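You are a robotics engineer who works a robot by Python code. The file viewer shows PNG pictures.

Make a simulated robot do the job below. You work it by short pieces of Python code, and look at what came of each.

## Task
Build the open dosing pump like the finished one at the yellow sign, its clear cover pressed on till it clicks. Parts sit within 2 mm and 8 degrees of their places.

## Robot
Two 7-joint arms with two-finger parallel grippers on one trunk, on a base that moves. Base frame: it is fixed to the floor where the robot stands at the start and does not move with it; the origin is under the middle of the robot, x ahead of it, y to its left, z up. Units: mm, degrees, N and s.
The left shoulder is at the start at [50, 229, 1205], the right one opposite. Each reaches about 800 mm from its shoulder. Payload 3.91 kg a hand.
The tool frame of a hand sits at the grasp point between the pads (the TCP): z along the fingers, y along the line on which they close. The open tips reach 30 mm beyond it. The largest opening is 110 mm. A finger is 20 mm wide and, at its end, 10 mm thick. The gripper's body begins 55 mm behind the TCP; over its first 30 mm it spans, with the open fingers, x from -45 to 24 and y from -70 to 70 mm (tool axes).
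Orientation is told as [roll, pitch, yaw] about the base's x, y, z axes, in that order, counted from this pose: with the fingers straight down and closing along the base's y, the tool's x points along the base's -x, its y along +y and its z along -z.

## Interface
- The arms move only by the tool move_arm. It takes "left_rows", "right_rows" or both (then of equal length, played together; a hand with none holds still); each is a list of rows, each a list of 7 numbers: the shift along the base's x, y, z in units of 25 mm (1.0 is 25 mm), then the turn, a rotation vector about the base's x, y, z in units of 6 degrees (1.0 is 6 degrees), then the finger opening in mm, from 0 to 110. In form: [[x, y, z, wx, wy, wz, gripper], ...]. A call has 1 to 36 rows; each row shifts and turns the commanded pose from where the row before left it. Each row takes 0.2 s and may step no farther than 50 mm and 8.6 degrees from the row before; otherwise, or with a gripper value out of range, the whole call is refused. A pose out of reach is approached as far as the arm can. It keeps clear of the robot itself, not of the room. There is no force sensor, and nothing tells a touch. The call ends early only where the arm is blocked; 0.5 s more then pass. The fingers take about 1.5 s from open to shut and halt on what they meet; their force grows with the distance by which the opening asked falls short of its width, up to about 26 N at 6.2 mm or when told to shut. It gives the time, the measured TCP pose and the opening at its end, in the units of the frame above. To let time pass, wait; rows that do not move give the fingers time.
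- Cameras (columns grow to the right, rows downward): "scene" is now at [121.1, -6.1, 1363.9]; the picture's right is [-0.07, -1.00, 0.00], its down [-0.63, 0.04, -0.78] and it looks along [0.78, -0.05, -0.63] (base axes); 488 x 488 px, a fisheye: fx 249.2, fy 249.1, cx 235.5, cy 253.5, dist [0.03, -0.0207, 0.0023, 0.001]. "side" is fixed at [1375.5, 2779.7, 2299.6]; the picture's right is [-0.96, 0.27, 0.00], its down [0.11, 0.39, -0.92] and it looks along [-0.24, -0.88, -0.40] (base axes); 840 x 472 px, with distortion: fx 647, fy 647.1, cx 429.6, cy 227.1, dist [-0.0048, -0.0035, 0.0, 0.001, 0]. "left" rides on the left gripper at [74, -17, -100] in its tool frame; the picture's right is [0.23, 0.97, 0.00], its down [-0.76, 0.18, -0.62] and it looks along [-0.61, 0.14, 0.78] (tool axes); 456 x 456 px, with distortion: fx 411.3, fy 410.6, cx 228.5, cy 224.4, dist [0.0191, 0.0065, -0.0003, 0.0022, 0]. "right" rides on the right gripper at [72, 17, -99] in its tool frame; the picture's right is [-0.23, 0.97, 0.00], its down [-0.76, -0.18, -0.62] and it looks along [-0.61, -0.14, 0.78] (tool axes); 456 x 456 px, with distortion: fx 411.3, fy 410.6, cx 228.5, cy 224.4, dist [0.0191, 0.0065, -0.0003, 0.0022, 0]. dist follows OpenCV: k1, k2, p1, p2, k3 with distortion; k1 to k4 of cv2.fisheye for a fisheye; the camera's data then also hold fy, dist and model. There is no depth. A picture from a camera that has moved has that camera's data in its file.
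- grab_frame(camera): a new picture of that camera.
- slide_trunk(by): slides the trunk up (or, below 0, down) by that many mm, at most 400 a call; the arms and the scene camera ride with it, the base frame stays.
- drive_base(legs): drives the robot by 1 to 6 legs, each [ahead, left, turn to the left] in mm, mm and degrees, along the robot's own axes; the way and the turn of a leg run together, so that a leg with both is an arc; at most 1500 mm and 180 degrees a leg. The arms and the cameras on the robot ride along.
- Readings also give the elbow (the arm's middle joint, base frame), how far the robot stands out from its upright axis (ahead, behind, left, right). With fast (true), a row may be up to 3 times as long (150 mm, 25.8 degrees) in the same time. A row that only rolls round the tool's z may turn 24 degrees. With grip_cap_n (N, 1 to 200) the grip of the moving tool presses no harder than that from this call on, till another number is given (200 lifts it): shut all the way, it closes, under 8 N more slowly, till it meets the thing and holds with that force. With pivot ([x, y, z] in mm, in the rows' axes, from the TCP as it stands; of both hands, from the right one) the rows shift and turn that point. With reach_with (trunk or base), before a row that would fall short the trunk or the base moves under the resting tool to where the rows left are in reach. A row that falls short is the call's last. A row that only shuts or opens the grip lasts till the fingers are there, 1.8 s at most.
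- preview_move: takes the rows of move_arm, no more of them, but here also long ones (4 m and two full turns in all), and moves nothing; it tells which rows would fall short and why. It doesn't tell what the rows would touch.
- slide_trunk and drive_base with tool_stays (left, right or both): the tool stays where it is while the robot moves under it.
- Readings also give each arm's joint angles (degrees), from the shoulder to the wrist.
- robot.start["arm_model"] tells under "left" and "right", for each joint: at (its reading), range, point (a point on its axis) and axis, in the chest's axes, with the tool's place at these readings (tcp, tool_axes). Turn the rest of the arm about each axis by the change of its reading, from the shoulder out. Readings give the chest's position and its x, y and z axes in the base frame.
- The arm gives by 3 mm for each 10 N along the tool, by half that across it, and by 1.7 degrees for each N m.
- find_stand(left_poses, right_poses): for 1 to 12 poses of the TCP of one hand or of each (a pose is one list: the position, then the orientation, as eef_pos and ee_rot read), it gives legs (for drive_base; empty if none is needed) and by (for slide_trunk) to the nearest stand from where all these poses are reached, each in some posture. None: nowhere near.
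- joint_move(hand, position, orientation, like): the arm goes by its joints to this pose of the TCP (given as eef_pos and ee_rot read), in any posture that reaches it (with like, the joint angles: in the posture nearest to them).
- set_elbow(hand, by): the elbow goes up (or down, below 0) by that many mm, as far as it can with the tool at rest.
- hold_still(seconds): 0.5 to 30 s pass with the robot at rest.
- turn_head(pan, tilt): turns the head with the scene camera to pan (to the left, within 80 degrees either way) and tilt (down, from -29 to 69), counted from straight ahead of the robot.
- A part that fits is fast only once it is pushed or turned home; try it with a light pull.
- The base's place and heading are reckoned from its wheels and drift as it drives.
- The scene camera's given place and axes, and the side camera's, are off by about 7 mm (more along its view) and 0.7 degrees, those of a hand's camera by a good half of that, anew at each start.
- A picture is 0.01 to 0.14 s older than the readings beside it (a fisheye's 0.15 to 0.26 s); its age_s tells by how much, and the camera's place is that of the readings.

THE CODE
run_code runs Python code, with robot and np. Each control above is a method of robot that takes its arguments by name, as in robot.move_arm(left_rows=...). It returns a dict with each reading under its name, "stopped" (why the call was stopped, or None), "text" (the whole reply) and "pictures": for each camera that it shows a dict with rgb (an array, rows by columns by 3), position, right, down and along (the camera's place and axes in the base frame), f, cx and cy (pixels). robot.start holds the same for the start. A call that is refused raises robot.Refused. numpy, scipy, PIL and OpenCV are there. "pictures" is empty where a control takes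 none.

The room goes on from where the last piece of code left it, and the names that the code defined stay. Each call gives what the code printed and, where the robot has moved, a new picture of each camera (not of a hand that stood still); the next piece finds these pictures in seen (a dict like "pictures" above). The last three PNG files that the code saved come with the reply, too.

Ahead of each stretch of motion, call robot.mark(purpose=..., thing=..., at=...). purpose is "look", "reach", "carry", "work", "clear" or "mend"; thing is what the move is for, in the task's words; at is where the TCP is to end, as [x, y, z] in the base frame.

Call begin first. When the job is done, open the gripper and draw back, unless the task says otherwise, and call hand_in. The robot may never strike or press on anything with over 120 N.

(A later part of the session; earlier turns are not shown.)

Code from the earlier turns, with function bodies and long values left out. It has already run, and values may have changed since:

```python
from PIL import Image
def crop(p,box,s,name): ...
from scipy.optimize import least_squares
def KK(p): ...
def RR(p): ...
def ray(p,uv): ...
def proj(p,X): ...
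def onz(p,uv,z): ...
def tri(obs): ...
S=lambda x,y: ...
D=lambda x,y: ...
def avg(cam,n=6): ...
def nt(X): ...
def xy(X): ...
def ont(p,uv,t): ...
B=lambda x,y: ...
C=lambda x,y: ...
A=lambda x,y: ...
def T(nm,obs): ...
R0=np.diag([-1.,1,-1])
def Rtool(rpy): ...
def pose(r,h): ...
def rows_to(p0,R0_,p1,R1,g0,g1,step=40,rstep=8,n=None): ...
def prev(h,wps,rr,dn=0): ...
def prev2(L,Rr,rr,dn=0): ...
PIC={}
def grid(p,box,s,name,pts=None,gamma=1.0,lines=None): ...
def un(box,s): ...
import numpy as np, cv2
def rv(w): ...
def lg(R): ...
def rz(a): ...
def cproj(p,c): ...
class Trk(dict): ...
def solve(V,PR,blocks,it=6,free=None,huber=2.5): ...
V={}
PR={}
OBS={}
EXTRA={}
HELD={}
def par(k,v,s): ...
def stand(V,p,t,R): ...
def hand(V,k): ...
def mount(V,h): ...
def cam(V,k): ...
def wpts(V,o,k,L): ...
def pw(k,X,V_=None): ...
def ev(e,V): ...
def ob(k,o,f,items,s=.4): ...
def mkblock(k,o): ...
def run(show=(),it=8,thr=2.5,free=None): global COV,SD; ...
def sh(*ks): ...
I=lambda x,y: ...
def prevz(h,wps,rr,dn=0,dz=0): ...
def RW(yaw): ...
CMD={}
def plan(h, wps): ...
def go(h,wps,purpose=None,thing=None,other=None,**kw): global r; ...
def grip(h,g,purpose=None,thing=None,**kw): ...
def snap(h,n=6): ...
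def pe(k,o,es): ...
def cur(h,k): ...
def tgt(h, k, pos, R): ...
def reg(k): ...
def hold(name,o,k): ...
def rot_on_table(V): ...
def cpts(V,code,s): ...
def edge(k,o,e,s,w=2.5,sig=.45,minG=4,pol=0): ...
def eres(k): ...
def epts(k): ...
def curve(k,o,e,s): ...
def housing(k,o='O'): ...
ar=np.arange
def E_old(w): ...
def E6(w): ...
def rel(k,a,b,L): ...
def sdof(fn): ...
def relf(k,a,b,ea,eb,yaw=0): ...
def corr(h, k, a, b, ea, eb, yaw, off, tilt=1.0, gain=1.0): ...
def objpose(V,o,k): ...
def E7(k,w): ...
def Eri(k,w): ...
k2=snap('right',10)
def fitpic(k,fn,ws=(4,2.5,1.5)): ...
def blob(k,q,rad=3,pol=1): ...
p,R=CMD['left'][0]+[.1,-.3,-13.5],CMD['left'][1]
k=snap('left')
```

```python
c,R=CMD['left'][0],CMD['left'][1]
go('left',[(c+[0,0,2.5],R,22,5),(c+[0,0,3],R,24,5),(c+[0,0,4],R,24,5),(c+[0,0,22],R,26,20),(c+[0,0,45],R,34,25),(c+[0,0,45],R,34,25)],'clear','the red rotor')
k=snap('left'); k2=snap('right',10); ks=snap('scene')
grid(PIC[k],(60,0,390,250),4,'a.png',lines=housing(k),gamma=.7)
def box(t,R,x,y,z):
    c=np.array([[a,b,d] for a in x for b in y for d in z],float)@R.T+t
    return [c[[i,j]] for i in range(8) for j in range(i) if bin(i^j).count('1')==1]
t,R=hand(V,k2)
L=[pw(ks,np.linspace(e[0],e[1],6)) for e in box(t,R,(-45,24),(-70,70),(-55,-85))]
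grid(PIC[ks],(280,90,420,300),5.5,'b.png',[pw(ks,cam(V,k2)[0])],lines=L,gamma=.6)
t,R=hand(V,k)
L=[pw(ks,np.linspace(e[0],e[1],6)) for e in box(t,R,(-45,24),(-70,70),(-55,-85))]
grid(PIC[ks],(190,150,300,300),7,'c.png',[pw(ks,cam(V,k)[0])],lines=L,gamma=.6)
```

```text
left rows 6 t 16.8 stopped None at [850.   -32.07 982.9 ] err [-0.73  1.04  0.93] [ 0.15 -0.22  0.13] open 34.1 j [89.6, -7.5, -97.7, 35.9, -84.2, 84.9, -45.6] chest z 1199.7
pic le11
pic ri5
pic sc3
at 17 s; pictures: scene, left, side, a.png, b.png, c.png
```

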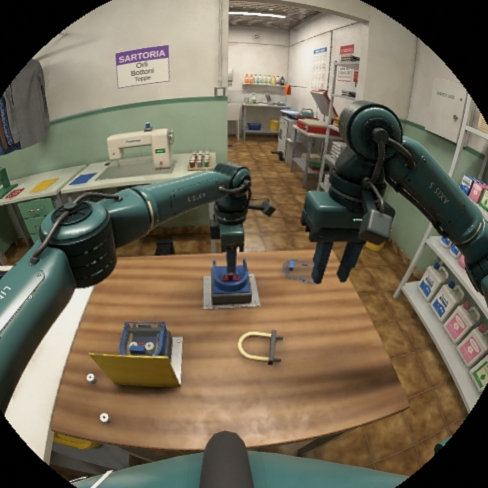

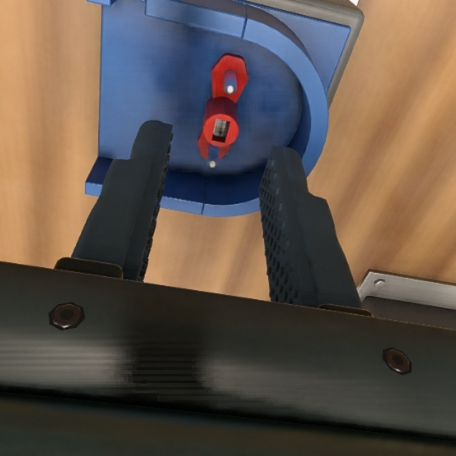

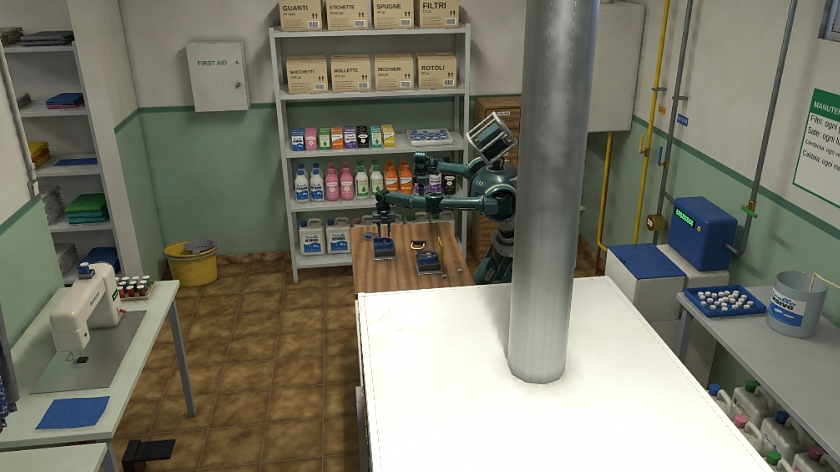

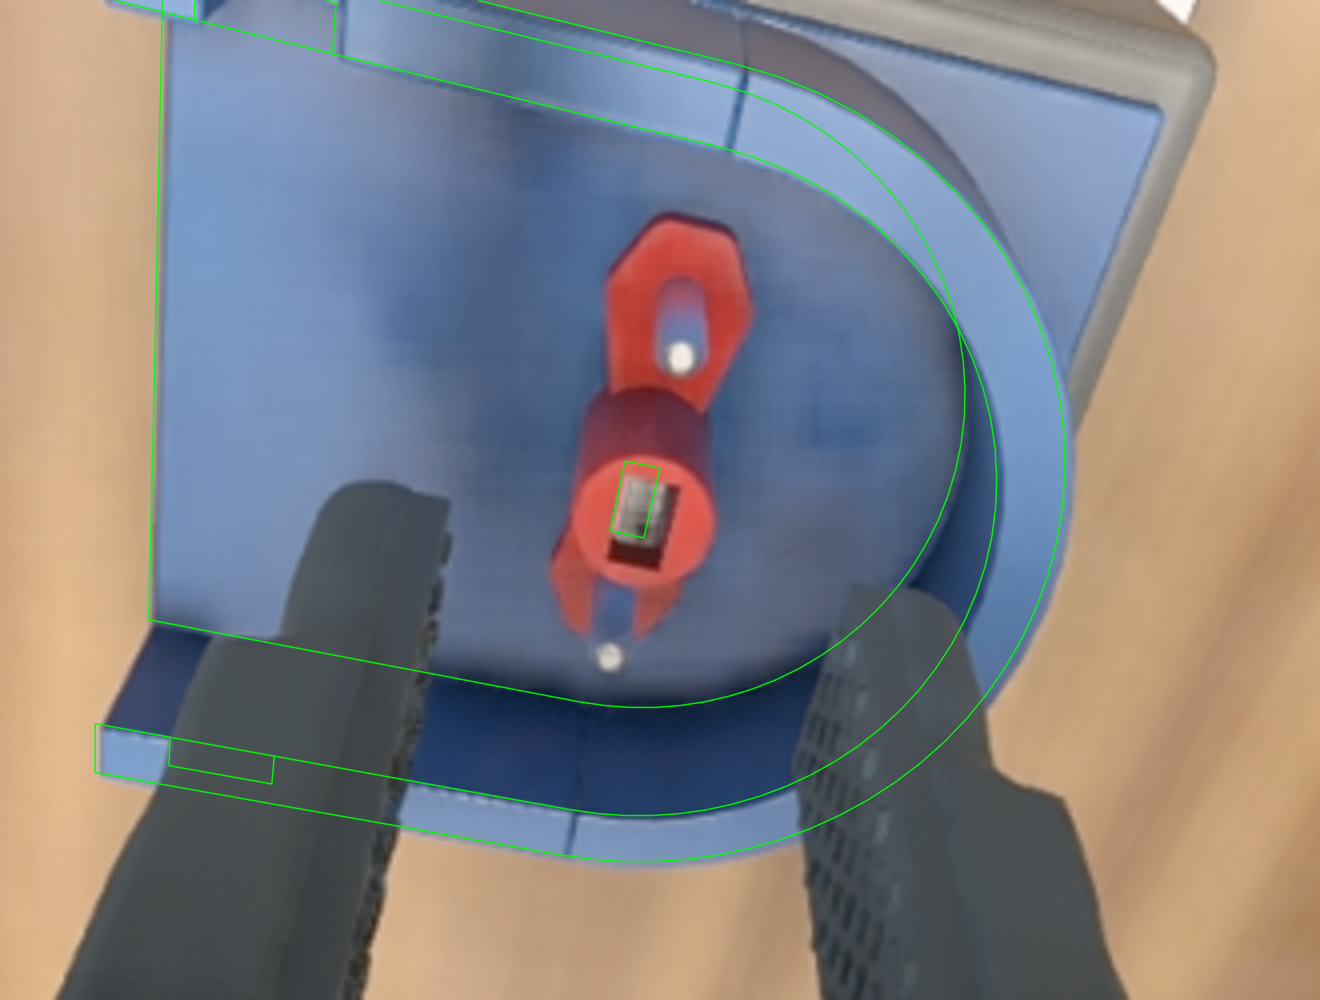

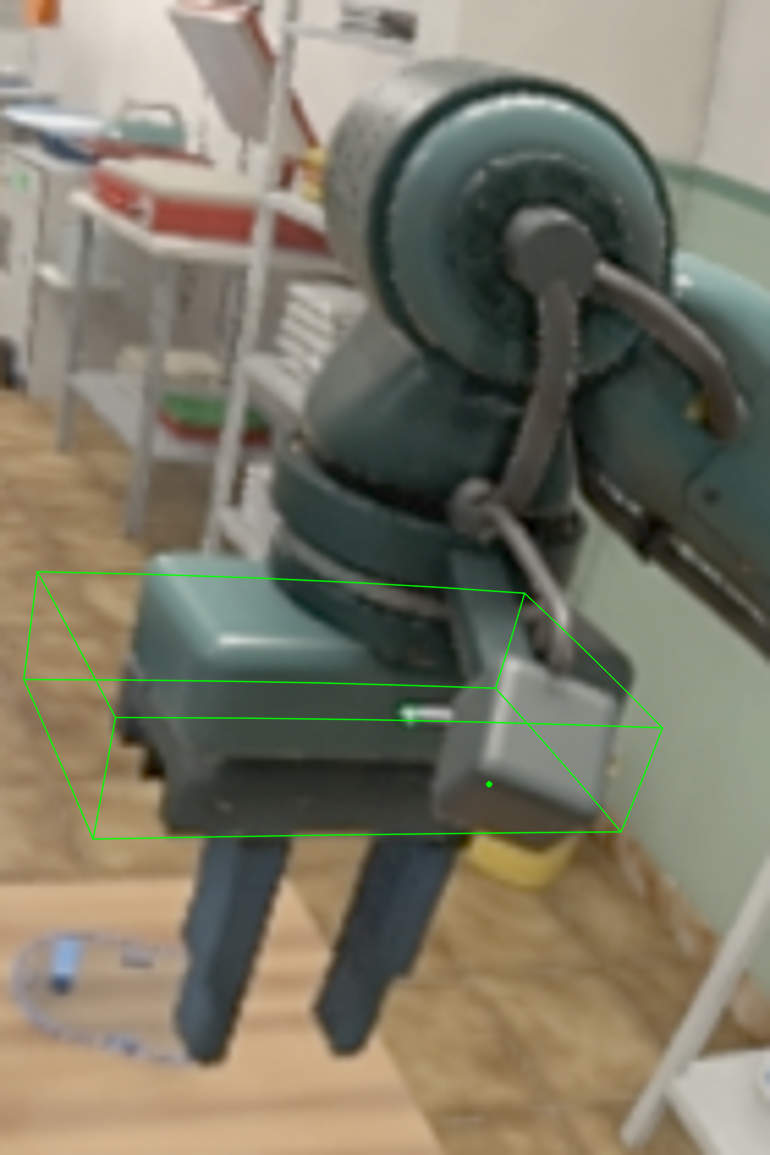

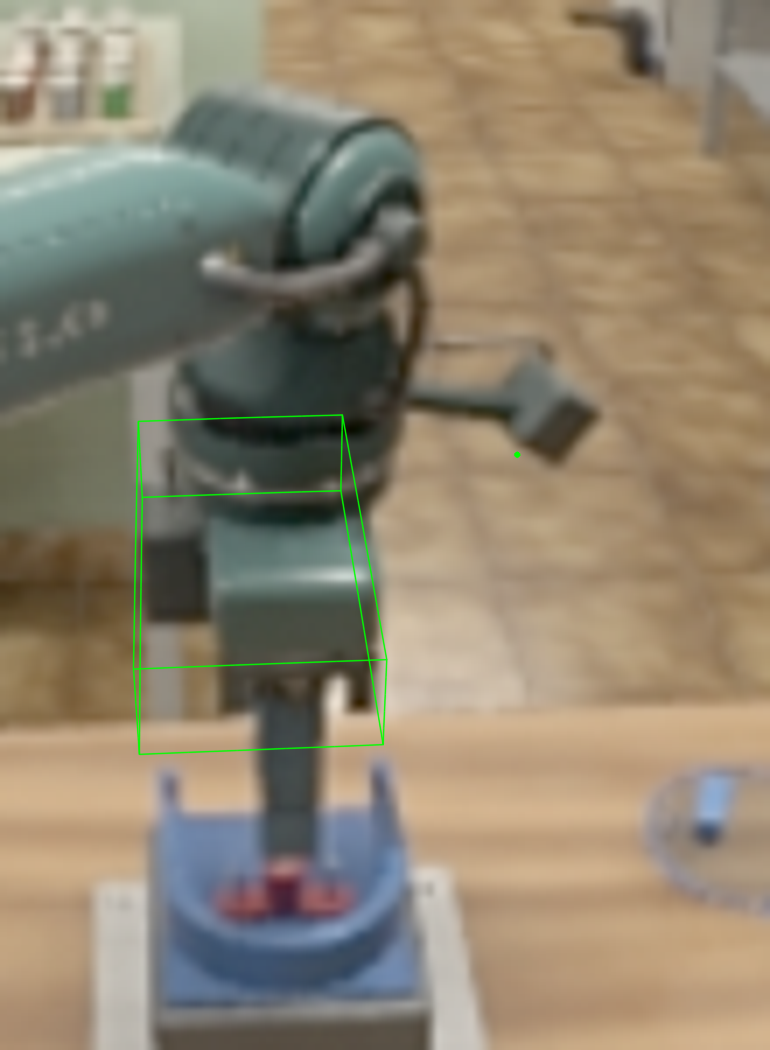

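```python
def E11(k,w):
    edge(k,'O','Ro*C,Ro*S,wz',list(ar(146,268,6))+list(ar(70,118,6)),w); edge(k,'O','Ri*C,Ri*S,wz',list(ar(152,268,6))+list(ar(70,120,6)),w); edge(k,'O','Ri*C,Ri*S,fz',ar(152,190,6),w)
    edge(k,'O','s,-Ri,wz',ar(3,33,5),w); edge(k,'O','ue,s,fz',ar(-30,33,6),w)
def E11(k,w):
    edge(k,'O','Ro*C,Ro*S,wz',list(ar(150,268,6))+list(ar(90,118,6)),w); edge(k,'O','Ri*C,Ri*S,wz',list(ar(156,268,6))+list(ar(90,120,6)),w); edge(k,'O','Ri*C,Ri*S,fz',ar(156,190,6),w)
    edge(k,'O','s,-Ri,wz',ar(3,33,5),w); edge(k,'O','ue,s,fz',ar(-30,33,6),w); edge(k,'O','s,Ro,wz',ar(3,17,4),w); edge(k,'O','s,Ri,wz',ar(3,17,4),w)
fitpic('le11',E11); V['h_ri5']=V['h_ri4'].copy(); fitpic('ri5',Eri,(2,1.5))
o=V['o_O']; par('o_rotP',[o[0],o[1],o[2]+90,V['fz'],0,0],[2,2,5,3,.3,.3])
EXTRA['rotPz']=lambda V:np.array([(V['o_rotP'][3]-V['fz'])/.4])
EXTRA['rotHz']=lambda V:np.array([(objpose(V,'rotH','le10')[0][2]-V['zt']-V['o_rotP'][3])/.3])
for k_,rad,sg in (('le11',5,.25),('ri5',3,.2)):
    for e in ('-rp,0,pinz','rp,0,pinz'):
        q0=pe(k_,'rotP',[e])[0]; q=blob(k_,q0,rad); print(k_,q0,q)
        if k_=='le11' or e[0]=='-': ob(k_,'rotP',I,[(e,q)],sg)
ob('le11','rotP',un((60,0),4),[('sa,sb,hubz',(660,570)),('sa,-sb,hubz',(608,559)),('-sa,sb,hubz',(681,486))],.4)
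run(['o_rotP','o_O','zt','fz','wz','sz','pinz','hubz','armz','rolz','o_r2','o_r1','sgL'])
grid(PIC['ri5'],(350,165,456,280),8,'b.png',pe('ri5','rotP',['-rp,0,pinz','rp,0,pinz','0,0,hubz']),gamma=.8)
o=V['o_r2']; c=CMD['left'][0]
go('left',[([830,10,1015],95,34,42),([625,262,1035],117,34,45),([o[0]+2,o[1],1005],120,34,35),([o[0],o[1],955],120,34,25),([o[0],o[1],955],120,34,25)],'reach','a white roller')
k=snap('left'); grid(PIC[k],(100,0,360,220),4.5,'a.png',pe(k,'r2',['0,0,rolz','0,0,0']),gamma=.8)
```

```text
le11 [228.57  88.49] [229.86  88.71]
le11 [211.4  163.25] [212.12 163.98]
ri5 [398.88 231.43] [398.66 231.18]
ri5 [436.21 224.5 ] [436.63 220.93]
cost 656 n 1174
 res ('le1', 'O') fu,fv,fz [-0.19  1.26]
 res ('le6', 'O') ue,Ri,wz [-1.04 -0.18]
o_rotP [850.11 -31.89  91.31  46.4    0.16  -0.01] +- [0.25 0.29 0.25 0.4  0.27 0.3 ]
o_O [850.57 -31.91   1.49] +- [0.23 0.25 0.07]
zt 858.89 +- [0.74]
fz 46.3 +- [0.5]
wz 69.92 +- [0.51]
sz 64.43 +- [0.58]
pinz 20.43 +- [0.42]
hubz 21.85 +- [0.43]
armz 3.64 +- [0.47]
rolz 15.42 +- [1.4]
o_r2 [586.75 276.7    0.  ] +- [ 0.5   0.75 30.  ]
o_r1 [503.34 224.97   0.  ] +- [ 0.59  0.7  30.  ]
sgL [585.21 222.17 989.7 ] +- [0.83 1.18 2.38]
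left rows 16 t 20.2 stopped None at [585.22 276.96 955.1 ] err [-1.53  0.27  0.1 ] [0.17 0.1  0.1 ] open 34.1 j [92.2, 75.5, -105.4, 132.0, -98.6, 80.0, -2.8] chest z 1202.8
pic le12
at 20 s; pictures: scene, left, side, b.png, a.png
```

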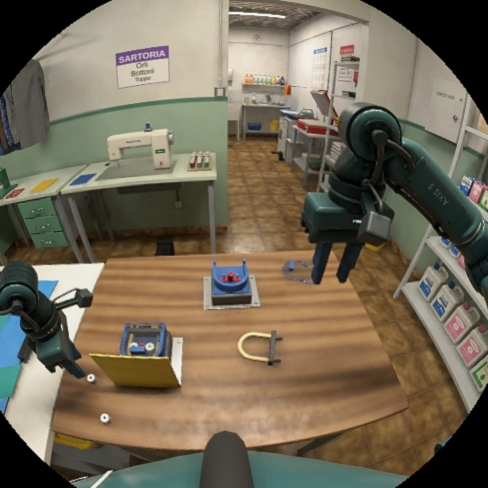

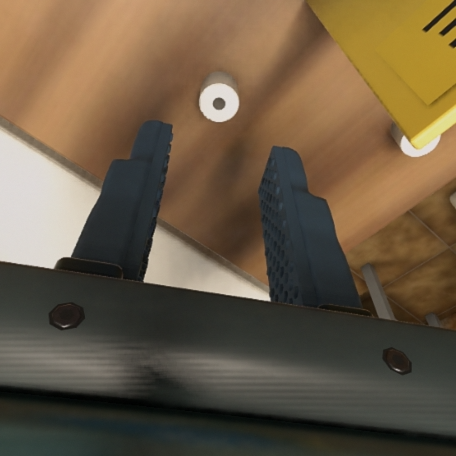

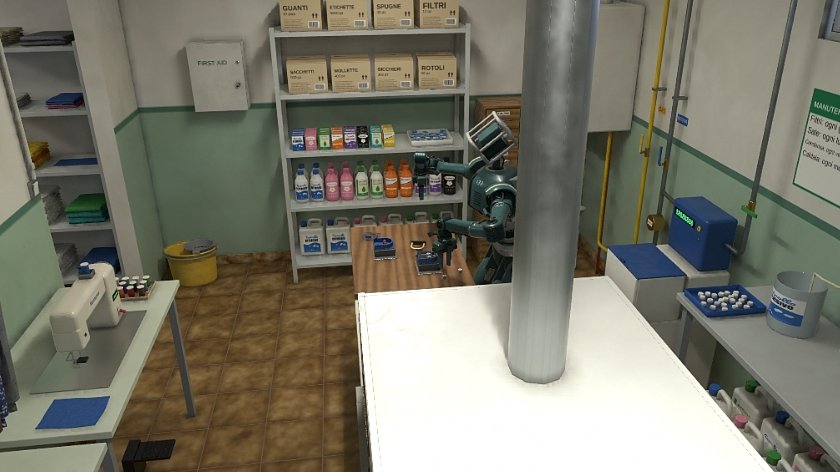

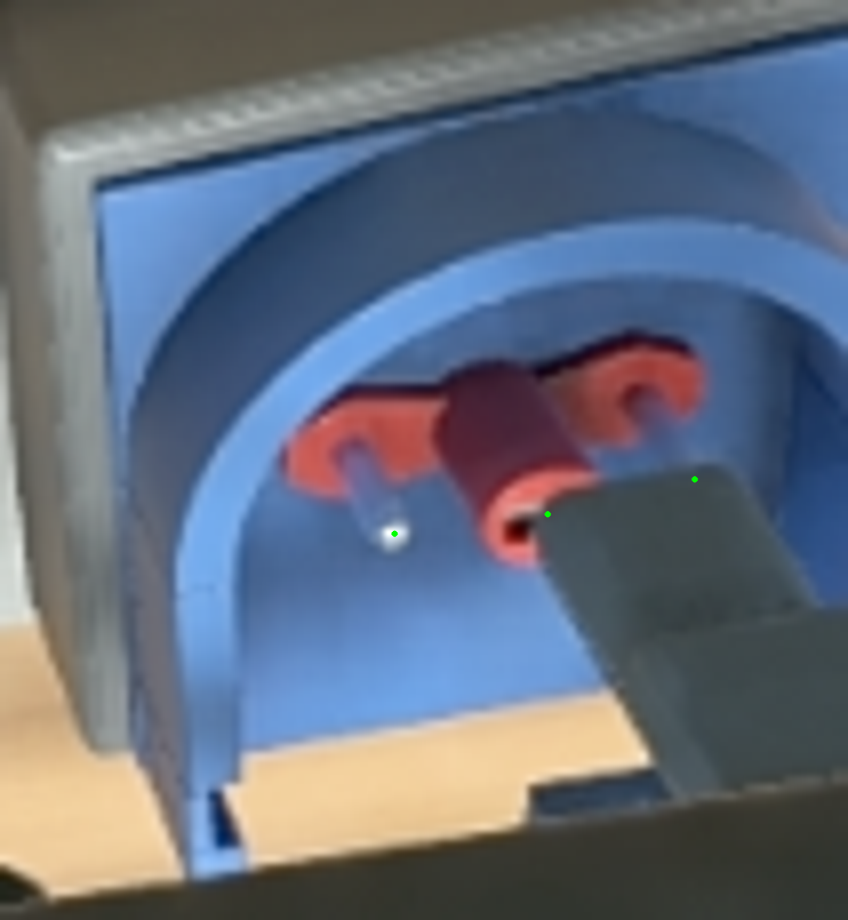

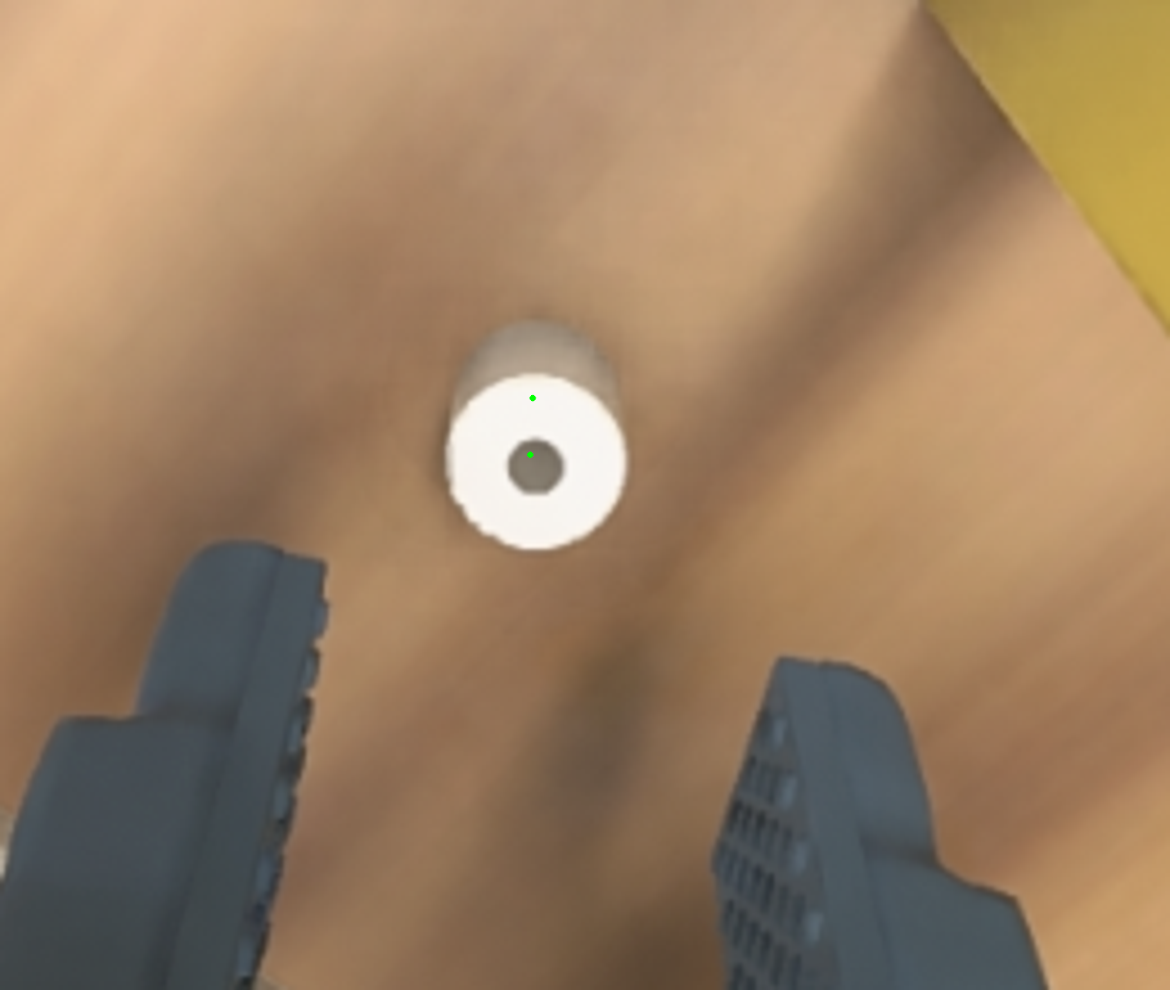

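```python
par('rr',8.8,1); par('rh',2.7,1)
ob('le12','r2',un((100,0),4.5),[('0,0,rolz',(536,466))],.3)
run()
def Erol(k,o,w,a=ar(0,360,20),ah=ar(0,360,30)):
    edge(k,o,'rr*C,rr*S,rolz',a,w,sig=.35); edge(k,o,'rh*C,rh*S,rolz',ah,w,sig=.35)
Erol('le12','r2',2); edge('le12','r2','rr*C,rr*S,0',ar(265,336,14),2.5,minG=2)
run(['o_r2','rr','rh','rolz','zt','sgL','h_le12']); eres('le12')
grid(PIC['le12'],(185,60,255,130),10,'a.png',epts('le12'))
grid(PIC['le12'],(370,100,456,180),10,'b.png',[pw('le12',V['sgL']),pe('le12','r1',['0,0,rolz'])[0]])
t,R=hand(V,'le12'); print('sign corner in tool',R.T@(V['sgL']-t))
```

```text
cost 661 n 1182
 res ('le1', 'O') fu,fv,fz [-0.19  1.26]
 res ('le6', 'O') ue,Ri,wz [-1.04 -0.18]
cost 686 n 1217
 res ('le1', 'O') fu,fv,fz [-0.19  1.26]
 res ('le6', 'O') ue,Ri,wz [-1.03 -0.18]
o_r2 [586.39 276.34   0.87] +- [ 0.32  0.37 29.9 ]
rr 9.0 +- [0.09]
rh 2.79 +- [0.05]
rolz 15.41 +- [0.32]
zt 859.27 +- [0.72]
sgL [584.99 221.92 989.98] +- [0.78 1.11 2.23]
h_le12 [ 0.19 -0.36 -1.34  0.07 -0.1   0.07] +- [0.33 0.32 0.43 0.1  0.1  0.11]
   e_le12_r2_rr*C,rr*S,rolz_0 18 mean -0.01 sd 0.22
   e_le12_r2_rh*C,rh*S,rolz_0 12 mean -0.00 sd 0.26
   e_le12_r2_rr*C,rr*S,0_265 5 mean 0.20 sd 0.71
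sign corner in tool [ 46.93  27.76 -36.45]
at 20 s; pictures: a.png, b.png
```

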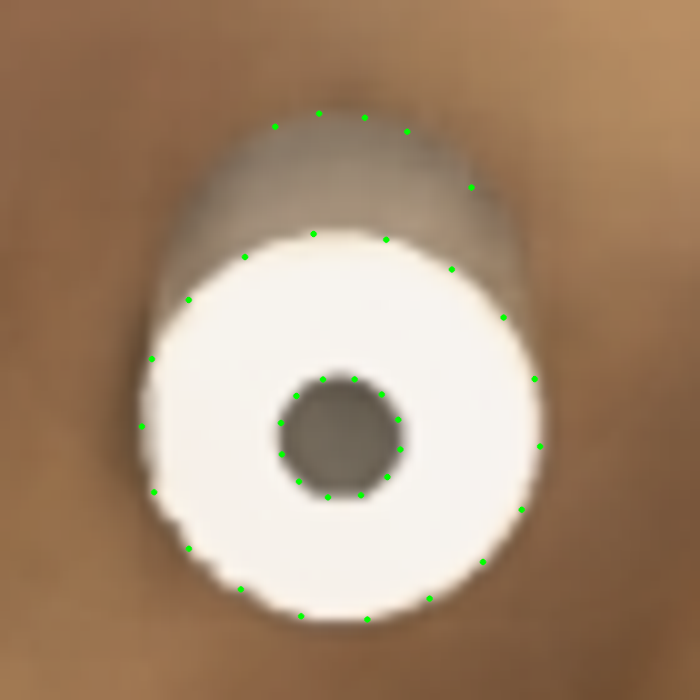

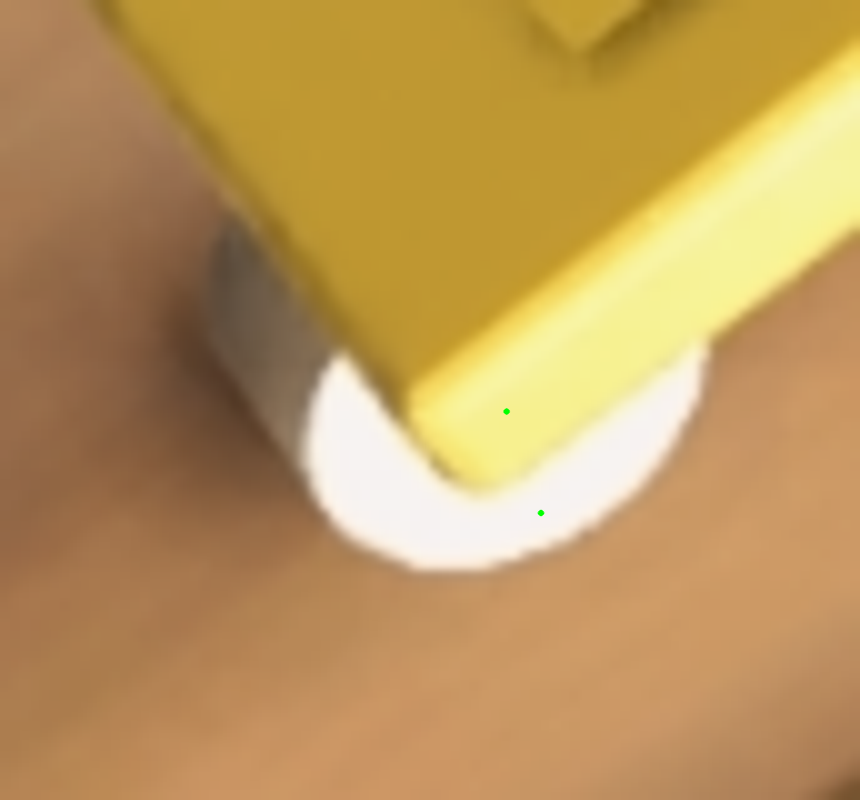

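```python
grid(PIC['le12'],(370,100,456,180),10,'b.png',lines=[curve('le12','r1','rr*C,rr*S,rolz',ar(0,361,10)),curve('le12','r1','rr*C,rr*S,0',ar(0,361,10))])
t,R=cam(V,'le12'); print(t)
def back(k,uv,z):
    t,R=cam(V,k); p=PIC[k]; q=dict(p,position=t,right=R[:,0],down=R[:,1],along=R[:,2]); return onz(q,uv,z)
f=un((370,100),10)
Q=back('le12',np.array([f(*q) for q in [(340,355),(305,450),(330,520),(400,563),(470,570),(560,545),(640,480),(690,410),(708,345)]]),V['zt']+V['rolz'])
s=least_squares(lambda x:np.hypot(Q[:,0]-x[0],Q[:,1]-x[1])-x[2],[503,225,9]); print(s.x,s.fun,V['o_r1'])
```

```text
[ 633.96  219.44 1054.11]
[503.48 224.51   8.97] [-0.13  0.1   0.02 -0.05  0.05  0.11 -0.24 -0.06  0.19] [503.07 224.61   0.  ]
at 20 s; pictures: b.png
```

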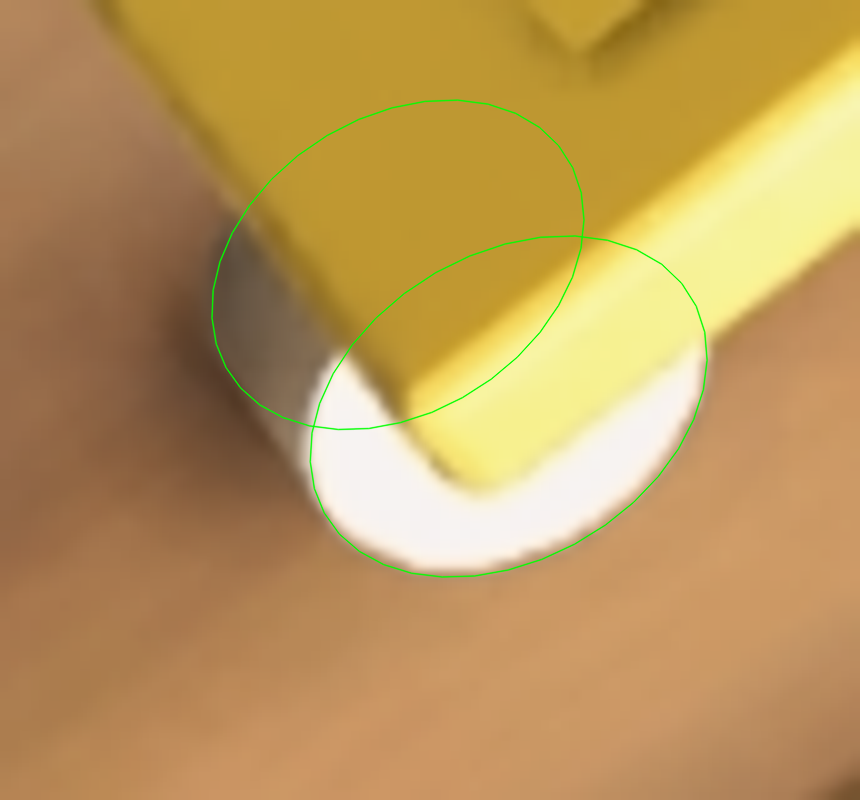

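```python
ob('le12','W',un((370,100),10),[('sgL',(440,455))],2.)
edge('le12','r1','rr*C,rr*S,rolz',ar(70,200,15),1.5); run(); eres('le12')
o=V['o_r2']; p,R=tgt('left','le12',[o[0],o[1],V['zt']+37.5],120)
go('left',[(p+[0,0,16],R,30,22),(p,R,28,8),(p,R,28,8)],'reach','a white roller')
k=snap('left'); print(k, pe(k,'r2',['0,0,rolz']))
grip('left',0); k2=snap('left')
Image.fromarray(np.hstack([grid(PIC[q],(170,90,270,220),6,None,pe(q,'r2',['0,0,rolz']),gamma=.8) for q in (k,k2)])).save('a.png')
```

```text
cost 700 n 1228
 res ('le1', 'O') fu,fv,fz [-0.18  1.26]
 res ('le6', 'O') ue,Ri,wz [-1.03 -0.18]
   e_le12_r2_rr*C,rr*S,rolz_0 18 mean -0.23 sd 0.23
   e_le12_r2_rh*C,rh*S,rolz_0 12 mean -0.07 sd 0.27
   e_le12_r2_rr*C,rr*S,0_265 5 mean -0.07 sd 0.71
   e_le12_r1_rr*C,rr*S,rolz_70 9 mean 0.01 sd 0.14
left rows 5 t 21.5 stopped None at [587.35 278.29 898.4 ] err [-0.31  1.81  0.57] [0.4  0.11 0.24] open 28.6 j [84.5, 72.6, -108.8, 127.9, -106.6, 72.5, -1.9] chest z 1202.8
pic le13
le13 [[223.03 166.59]]
left rows 1 t 22.3 stopped None at [587.55 278.32 898.2 ] err [-0.11  1.84  0.37] [0.09 0.05 0.14] open 16.8 j [84.5, 72.8, -108.7, 127.8, -106.4, 72.2, -2.3] chest z 1202.8
pic le14
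at 22 s; pictures: scene, left, side, a.png
```

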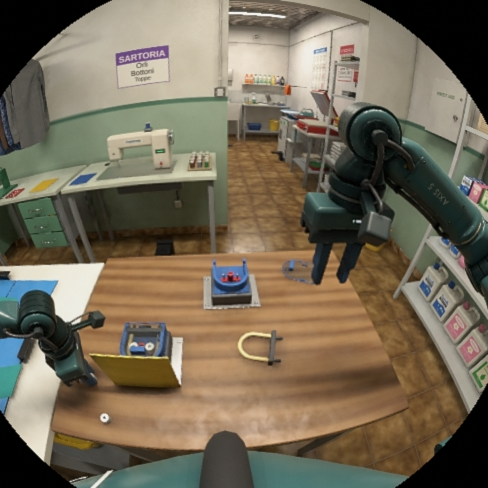

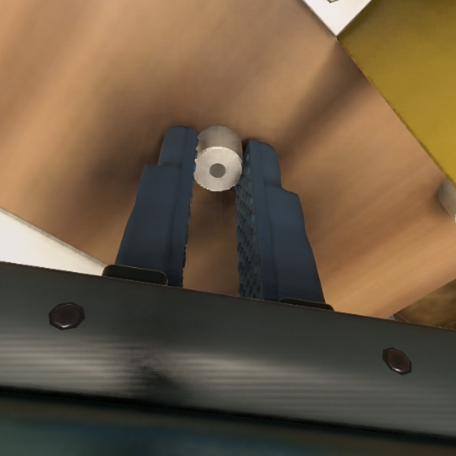

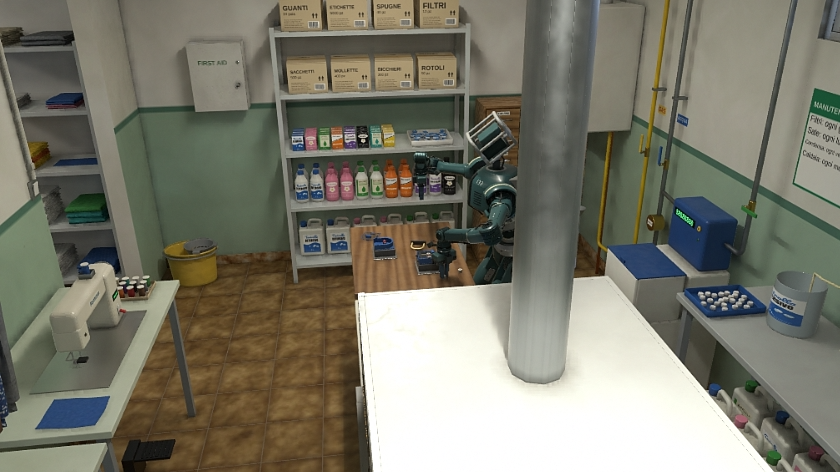

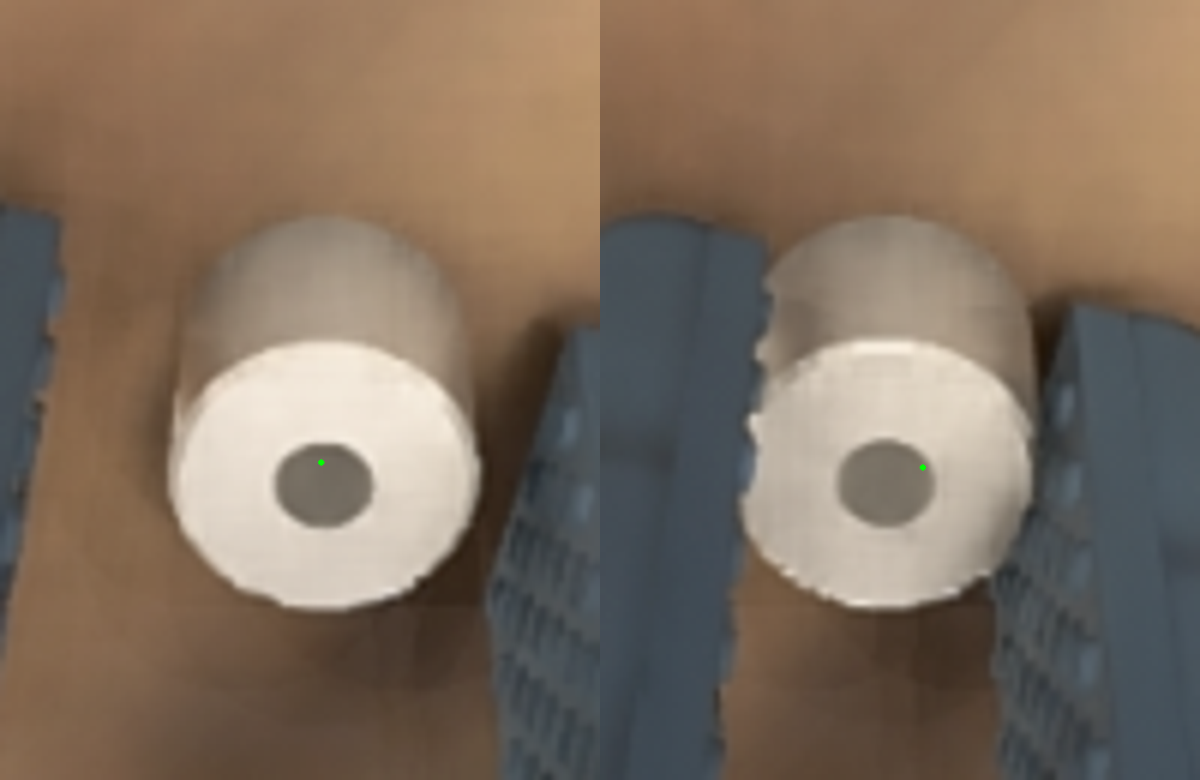

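```python
ob('le13','r2',un((170,90),6),[('0,0,rolz',(324,485))],.3); run(free=['h_le13'],thr=9)
Erol('le13','r2',1.5); edge('le13','r2','rr*C,rr*S,0',ar(250,351,14),2.5,minG=2); run(thr=3.5)
hold('r2H','r2','le13'); PR['o_r2H']=(PR['o_r2H'][0],np.array([3,3,3,1.5,1.5,.1]))
ob('le14','r2H',un((170,90),6),[('0,0,rolz',(886-600,483))],.3); run(free=['o_r2H'],thr=9)
edge('le14','r2H','rh*C,rh*S,rolz',ar(0,360,30),1.5,sig=.35); edge('le14','r2H','rr*C,rr*S,rolz',list(ar(70,171,14))+list(ar(260,341,14)),1.5,sig=.35); edge('le14','r2H','rr*C,rr*S,0',ar(264,345,10),2,minG=2,sig=.35)
EXTRA['same1314']=lambda V:np.r_[(hand(V,'le13')[0]-hand(V,'le14')[0])/.3,lg(hand(V,'le13')[1]@hand(V,'le14')[1].T)/.15]
EXTRA['r2T']=lambda V:np.array([(objpose(V,'r2H','le14')[0][2]-V['zt'])/.3])
run(['o_r2H','rr','rh','rolz','zt','h_le13'],thr=3.5); eres('le14'); print(lg(R0@rv(V['o_r2H'][3:])@HELD['r2H']))
def place_cmd(h,a,b,ea,eb,off,Rh,err=(0,0,0)):
    # hand command from the held part's seat alone
    q=V['o_'+a]; loc=q[:3]+rv(q[3:])@HELD[a]@np.array(ev(ea,V),float)
    tb,Rb=objpose(V,b,None); return Rb@np.array(ev(eb,V),float)+tb+off-Rh@loc-np.array(err)
Rp=RW(91.5); p=place_cmd('left','r2H','rotP','0,0,0','-rp,0,pinz',[0,0,9],Rp,err=(-.6,1.6,1)); print(p)
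c=CMD['left'][0]
go('left',[(c+[0,0,20],120,0,20),(c+[2,2,65],120,0,45),([622,268,1015],117,0,42),([825,-10,1005],95,0,45),(p+[-3,5,15],92,0,30),(p,Rp,0,10),(p,Rp,0,10),(p,Rp,0,10)],'carry','a white roller')
k=snap('left'); k2=snap('right',10)
grid(PIC[k],(60,0,390,250),4,'a.png',pe(k,'r2H',['0,0,rolz']),lines=housing(k),gamma=.7)
grid(PIC[k2],(350,165,456,280),9,'b.png',gamma=.8)
```

```text
cost 2 n 1242
cost 758 n 1280
cost 0 n 1282
cost 806 n 1324
o_r2H [-0.11 -0.19 39.1   0.98 -0.2   0.  ] +- [0.32 0.14 0.71 0.46 0.35 0.1 ]
rr 9.0 +- [0.04]
rh 2.84 +- [0.03]
rolz 15.78 +- [0.16]
zt 859.27 +- [0.67]
h_le13 [ 0.76 -0.85  0.15 -0.02 -0.09 -0.  ] +- [0.27 0.26 0.33 0.1  0.1  0.1 ]
   e_le14_r2H_rh*C,rh*S,rolz_0 12 mean -0.09 sd 0.43
   e_le14_r2H_rr*C,rr*S,rolz_70 14 mean -0.02 sd 0.35
   e_le14_r2H_rr*C,rr*S,0_264 9 mean -0.03 sd 0.17
[  -0.57   -0.85 -115.64]
[850.98 -50.64 972.93]
left rows 19 t 26.3 stopped None at [850.63 -50.68 975.4 ] err [-0.35 -0.04  2.47] [ 0.  -0.1  0.2] open 16.8 j [88.0, -13.1, -97.3, 27.6, -84.9, 85.2, -47.8] chest z 1200.8
pic le15
pic ri6
at 26 s; pictures: scene, left, side, a.png, b.png
```

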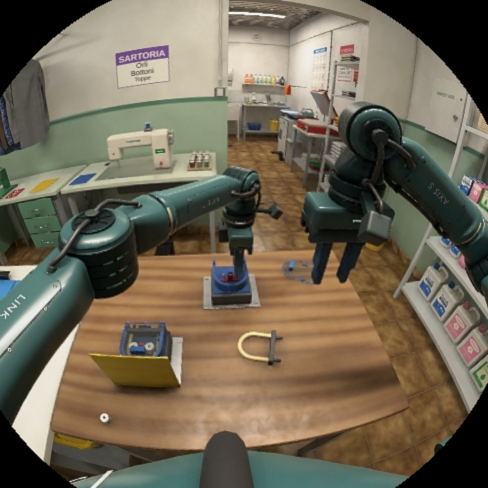

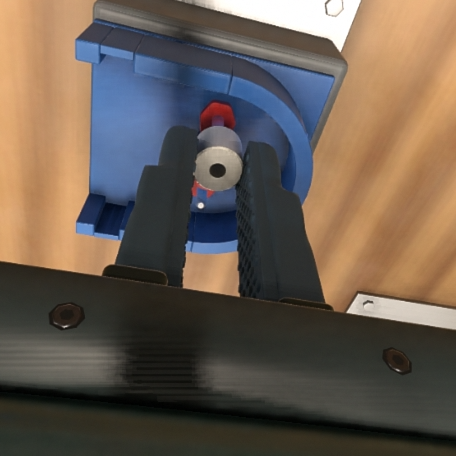

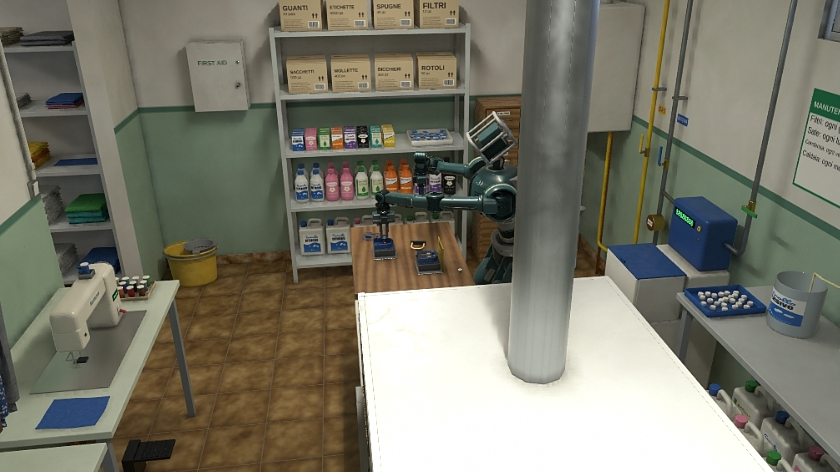

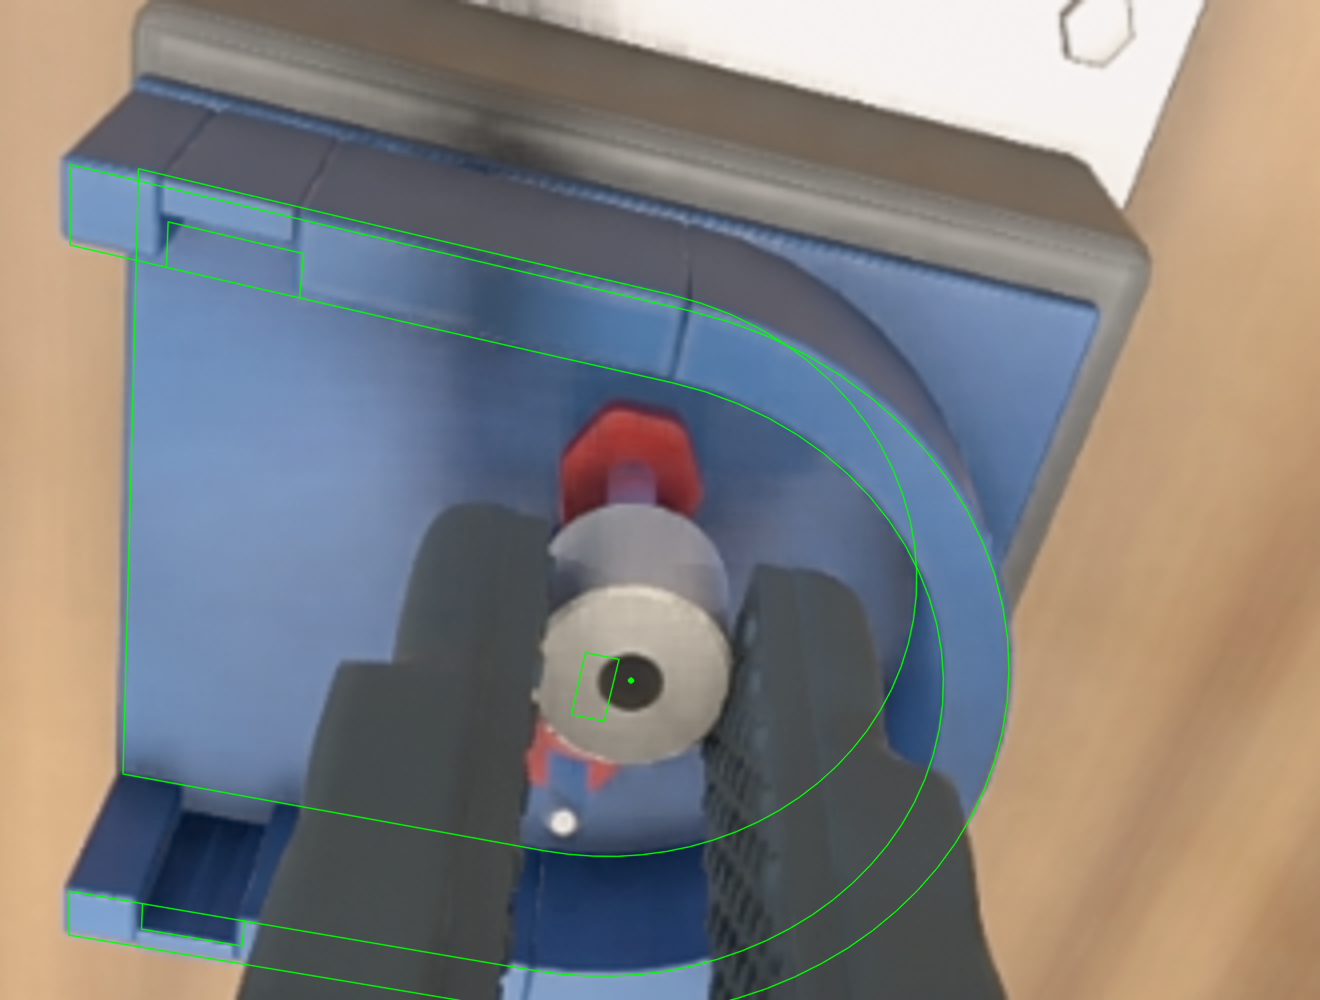

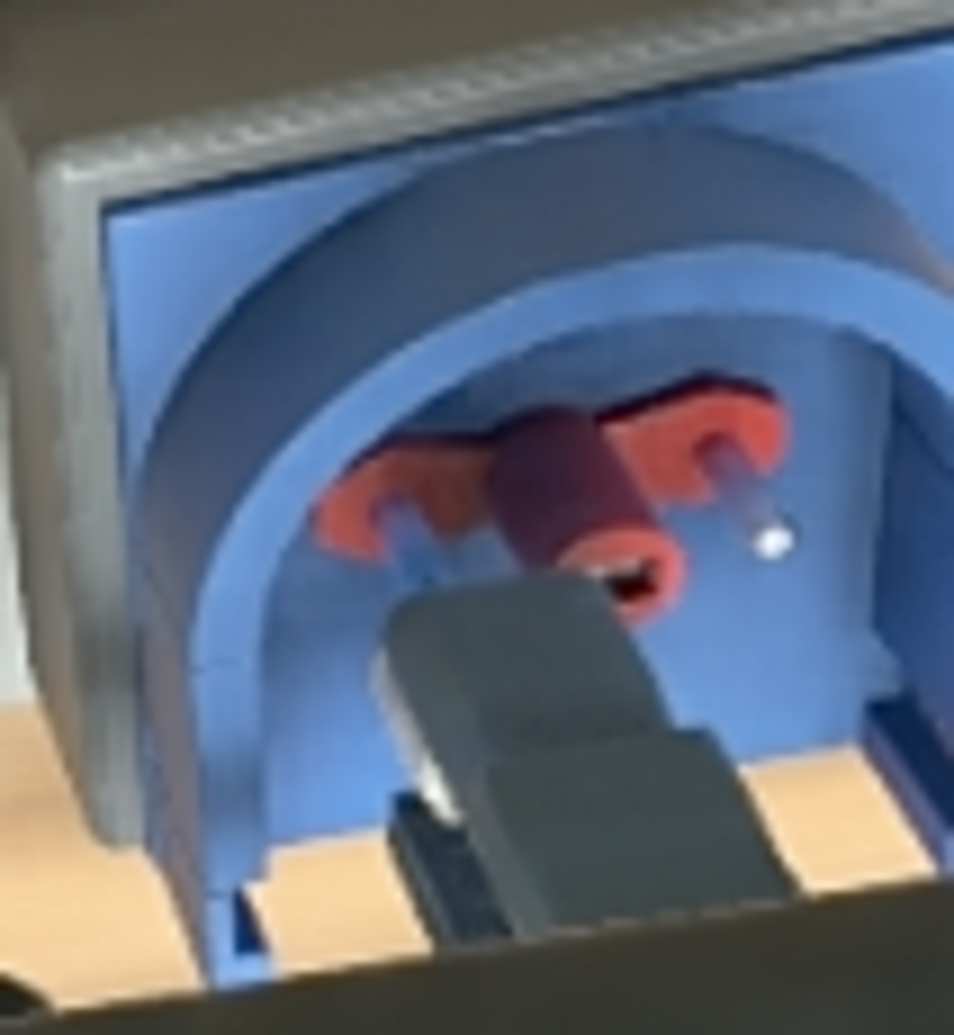

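```python
def E15(k,w):
    edge(k,'O','Ro*C,Ro*S,wz',ar(144,268,6),w); edge(k,'O','Ri*C,Ri*S,wz',list(ar(150,268,6))+list(ar(86,110,5)),w); edge(k,'O','Ro*C,Ro*S,wz',ar(86,108,5),w); edge(k,'O','Ro*C,Ro*S,fz',ar(212,250,6),w)
    edge(k,'O','ue,s,fz',ar(-22,33,6),w); edge(k,'O','s,Ro,wz',ar(34,53,4),w); edge(k,'O','ue,s,wz',[-42,-40,-38,38,40,42],w); edge(k,'O','fu,s,fz',ar(-41,-20,5),w)
def inside(k,pts): pass
k='le15'; fitpic(k,E15); V['h_ri6']=V['h_ri5'].copy(); fitpic('ri6',Eri,(2,1.5))
for k_,rad,sg in (('le15',5,.25),('ri6',3,.2)):
    e='rp,0,pinz'; q0=pe(k_,'rotP',[e])[0]; q=blob(k_,q0,rad); print(k_,q0,q); ob(k_,'rotP',I,[(e,q)],sg)
ob('le15','O',un((60,0),4),[('bu0,-bv,bz',(1098,30))],.8)
Erol('le15','r2H',1.5,a=list(ar(70,171,14))+list(ar(260,341,14))); edge('le15','r2H','rr*C,rr*S,0',ar(264,345,10),2,minG=2,sig=.35)
run(thr=3.5); eres('le15')
def silh(k,o):
    t,R=objpose(V,o,k); c=R.T@(cam(V,k)[0]-t); a=np.degrees(np.arctan2(c[1],c[0])); return a-89,a+89
L=[curve('ri6','r2H@le15',f'rr*C,rr*S,{z}',ar(0,361,10)) for z in ('0','rolz')]
print(silh('ri6','r2H@le15'))
grid(PIC['ri6'],(380,210,440,270),14,'b.png',pe('ri6','rotP',['-rp,0,pinz','-rp,0,armz']),lines=L,gamma=.8)
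grid(PIC[k],(60,0,390,270),4,'a.png',epts(k),gamma=.7)
def relz(k,a,b,ea,eb):
    def fn(V):
        ta,Ra=objpose(V,a,k); tb,Rb=objpose(V,b,k)
        return np.r_[np.array(ev(ea,V))@Ra.T+ta-(np.array(ev(eb,V))@Rb.T+tb),np.degrees(Ra[:2,2])]
    return fn
print(sdof(relz(k,'r2H','rotP','0,0,0','-rp,0,pinz')))
```

```text
le15 [200.84 205.23] [200.24 205.08]
ri6 [435.76 224.46] [435.52 224.69]
cost 924 n 1493
   e_le15_O_Ro*C,Ro*S,wz_144 16 mean -0.02 sd 0.25
   e_le15_O_Ri*C,Ri*S,wz_150 19 mean 0.19 sd 0.24
   e_le15_O_Ro*C,Ro*S,wz_86 5 mean 0.04 sd 0.17
   e_le15_O_Ro*C,Ro*S,fz_212 7 mean -0.39 sd 0.39
   e_le15_O_ue,s,fz_-22 10 mean -0.29 sd 0.19
   e_le15_O_s,Ro,wz_34 5 mean 0.02 sd 0.33
   e_le15_O_ue,s,wz_-42 6 mean 0.24 sd 0.18
   e_le15_O_fu,s,fz_-41 5 mean 0.04 sd 0.53
   e_le15_r2H_rr*C,rr*S,rolz_70 13 mean -0.05 sd 0.52
   e_le15_r2H_rh*C,rh*S,rolz_0 12 mean -0.03 sd 0.40
   e_le15_r2H_rr*C,rr*S,0_264 9 mean -0.14 sd 0.12
(np.float64(-225.30758441930692), np.float64(-47.30758441930692))
(array([-0.03, -0.74,  9.36, -0.88, -0.25]), array([0.15, 0.31, 0.57, 0.34, 0.3 ]))
at 26 s; pictures: b.png, a.png
```

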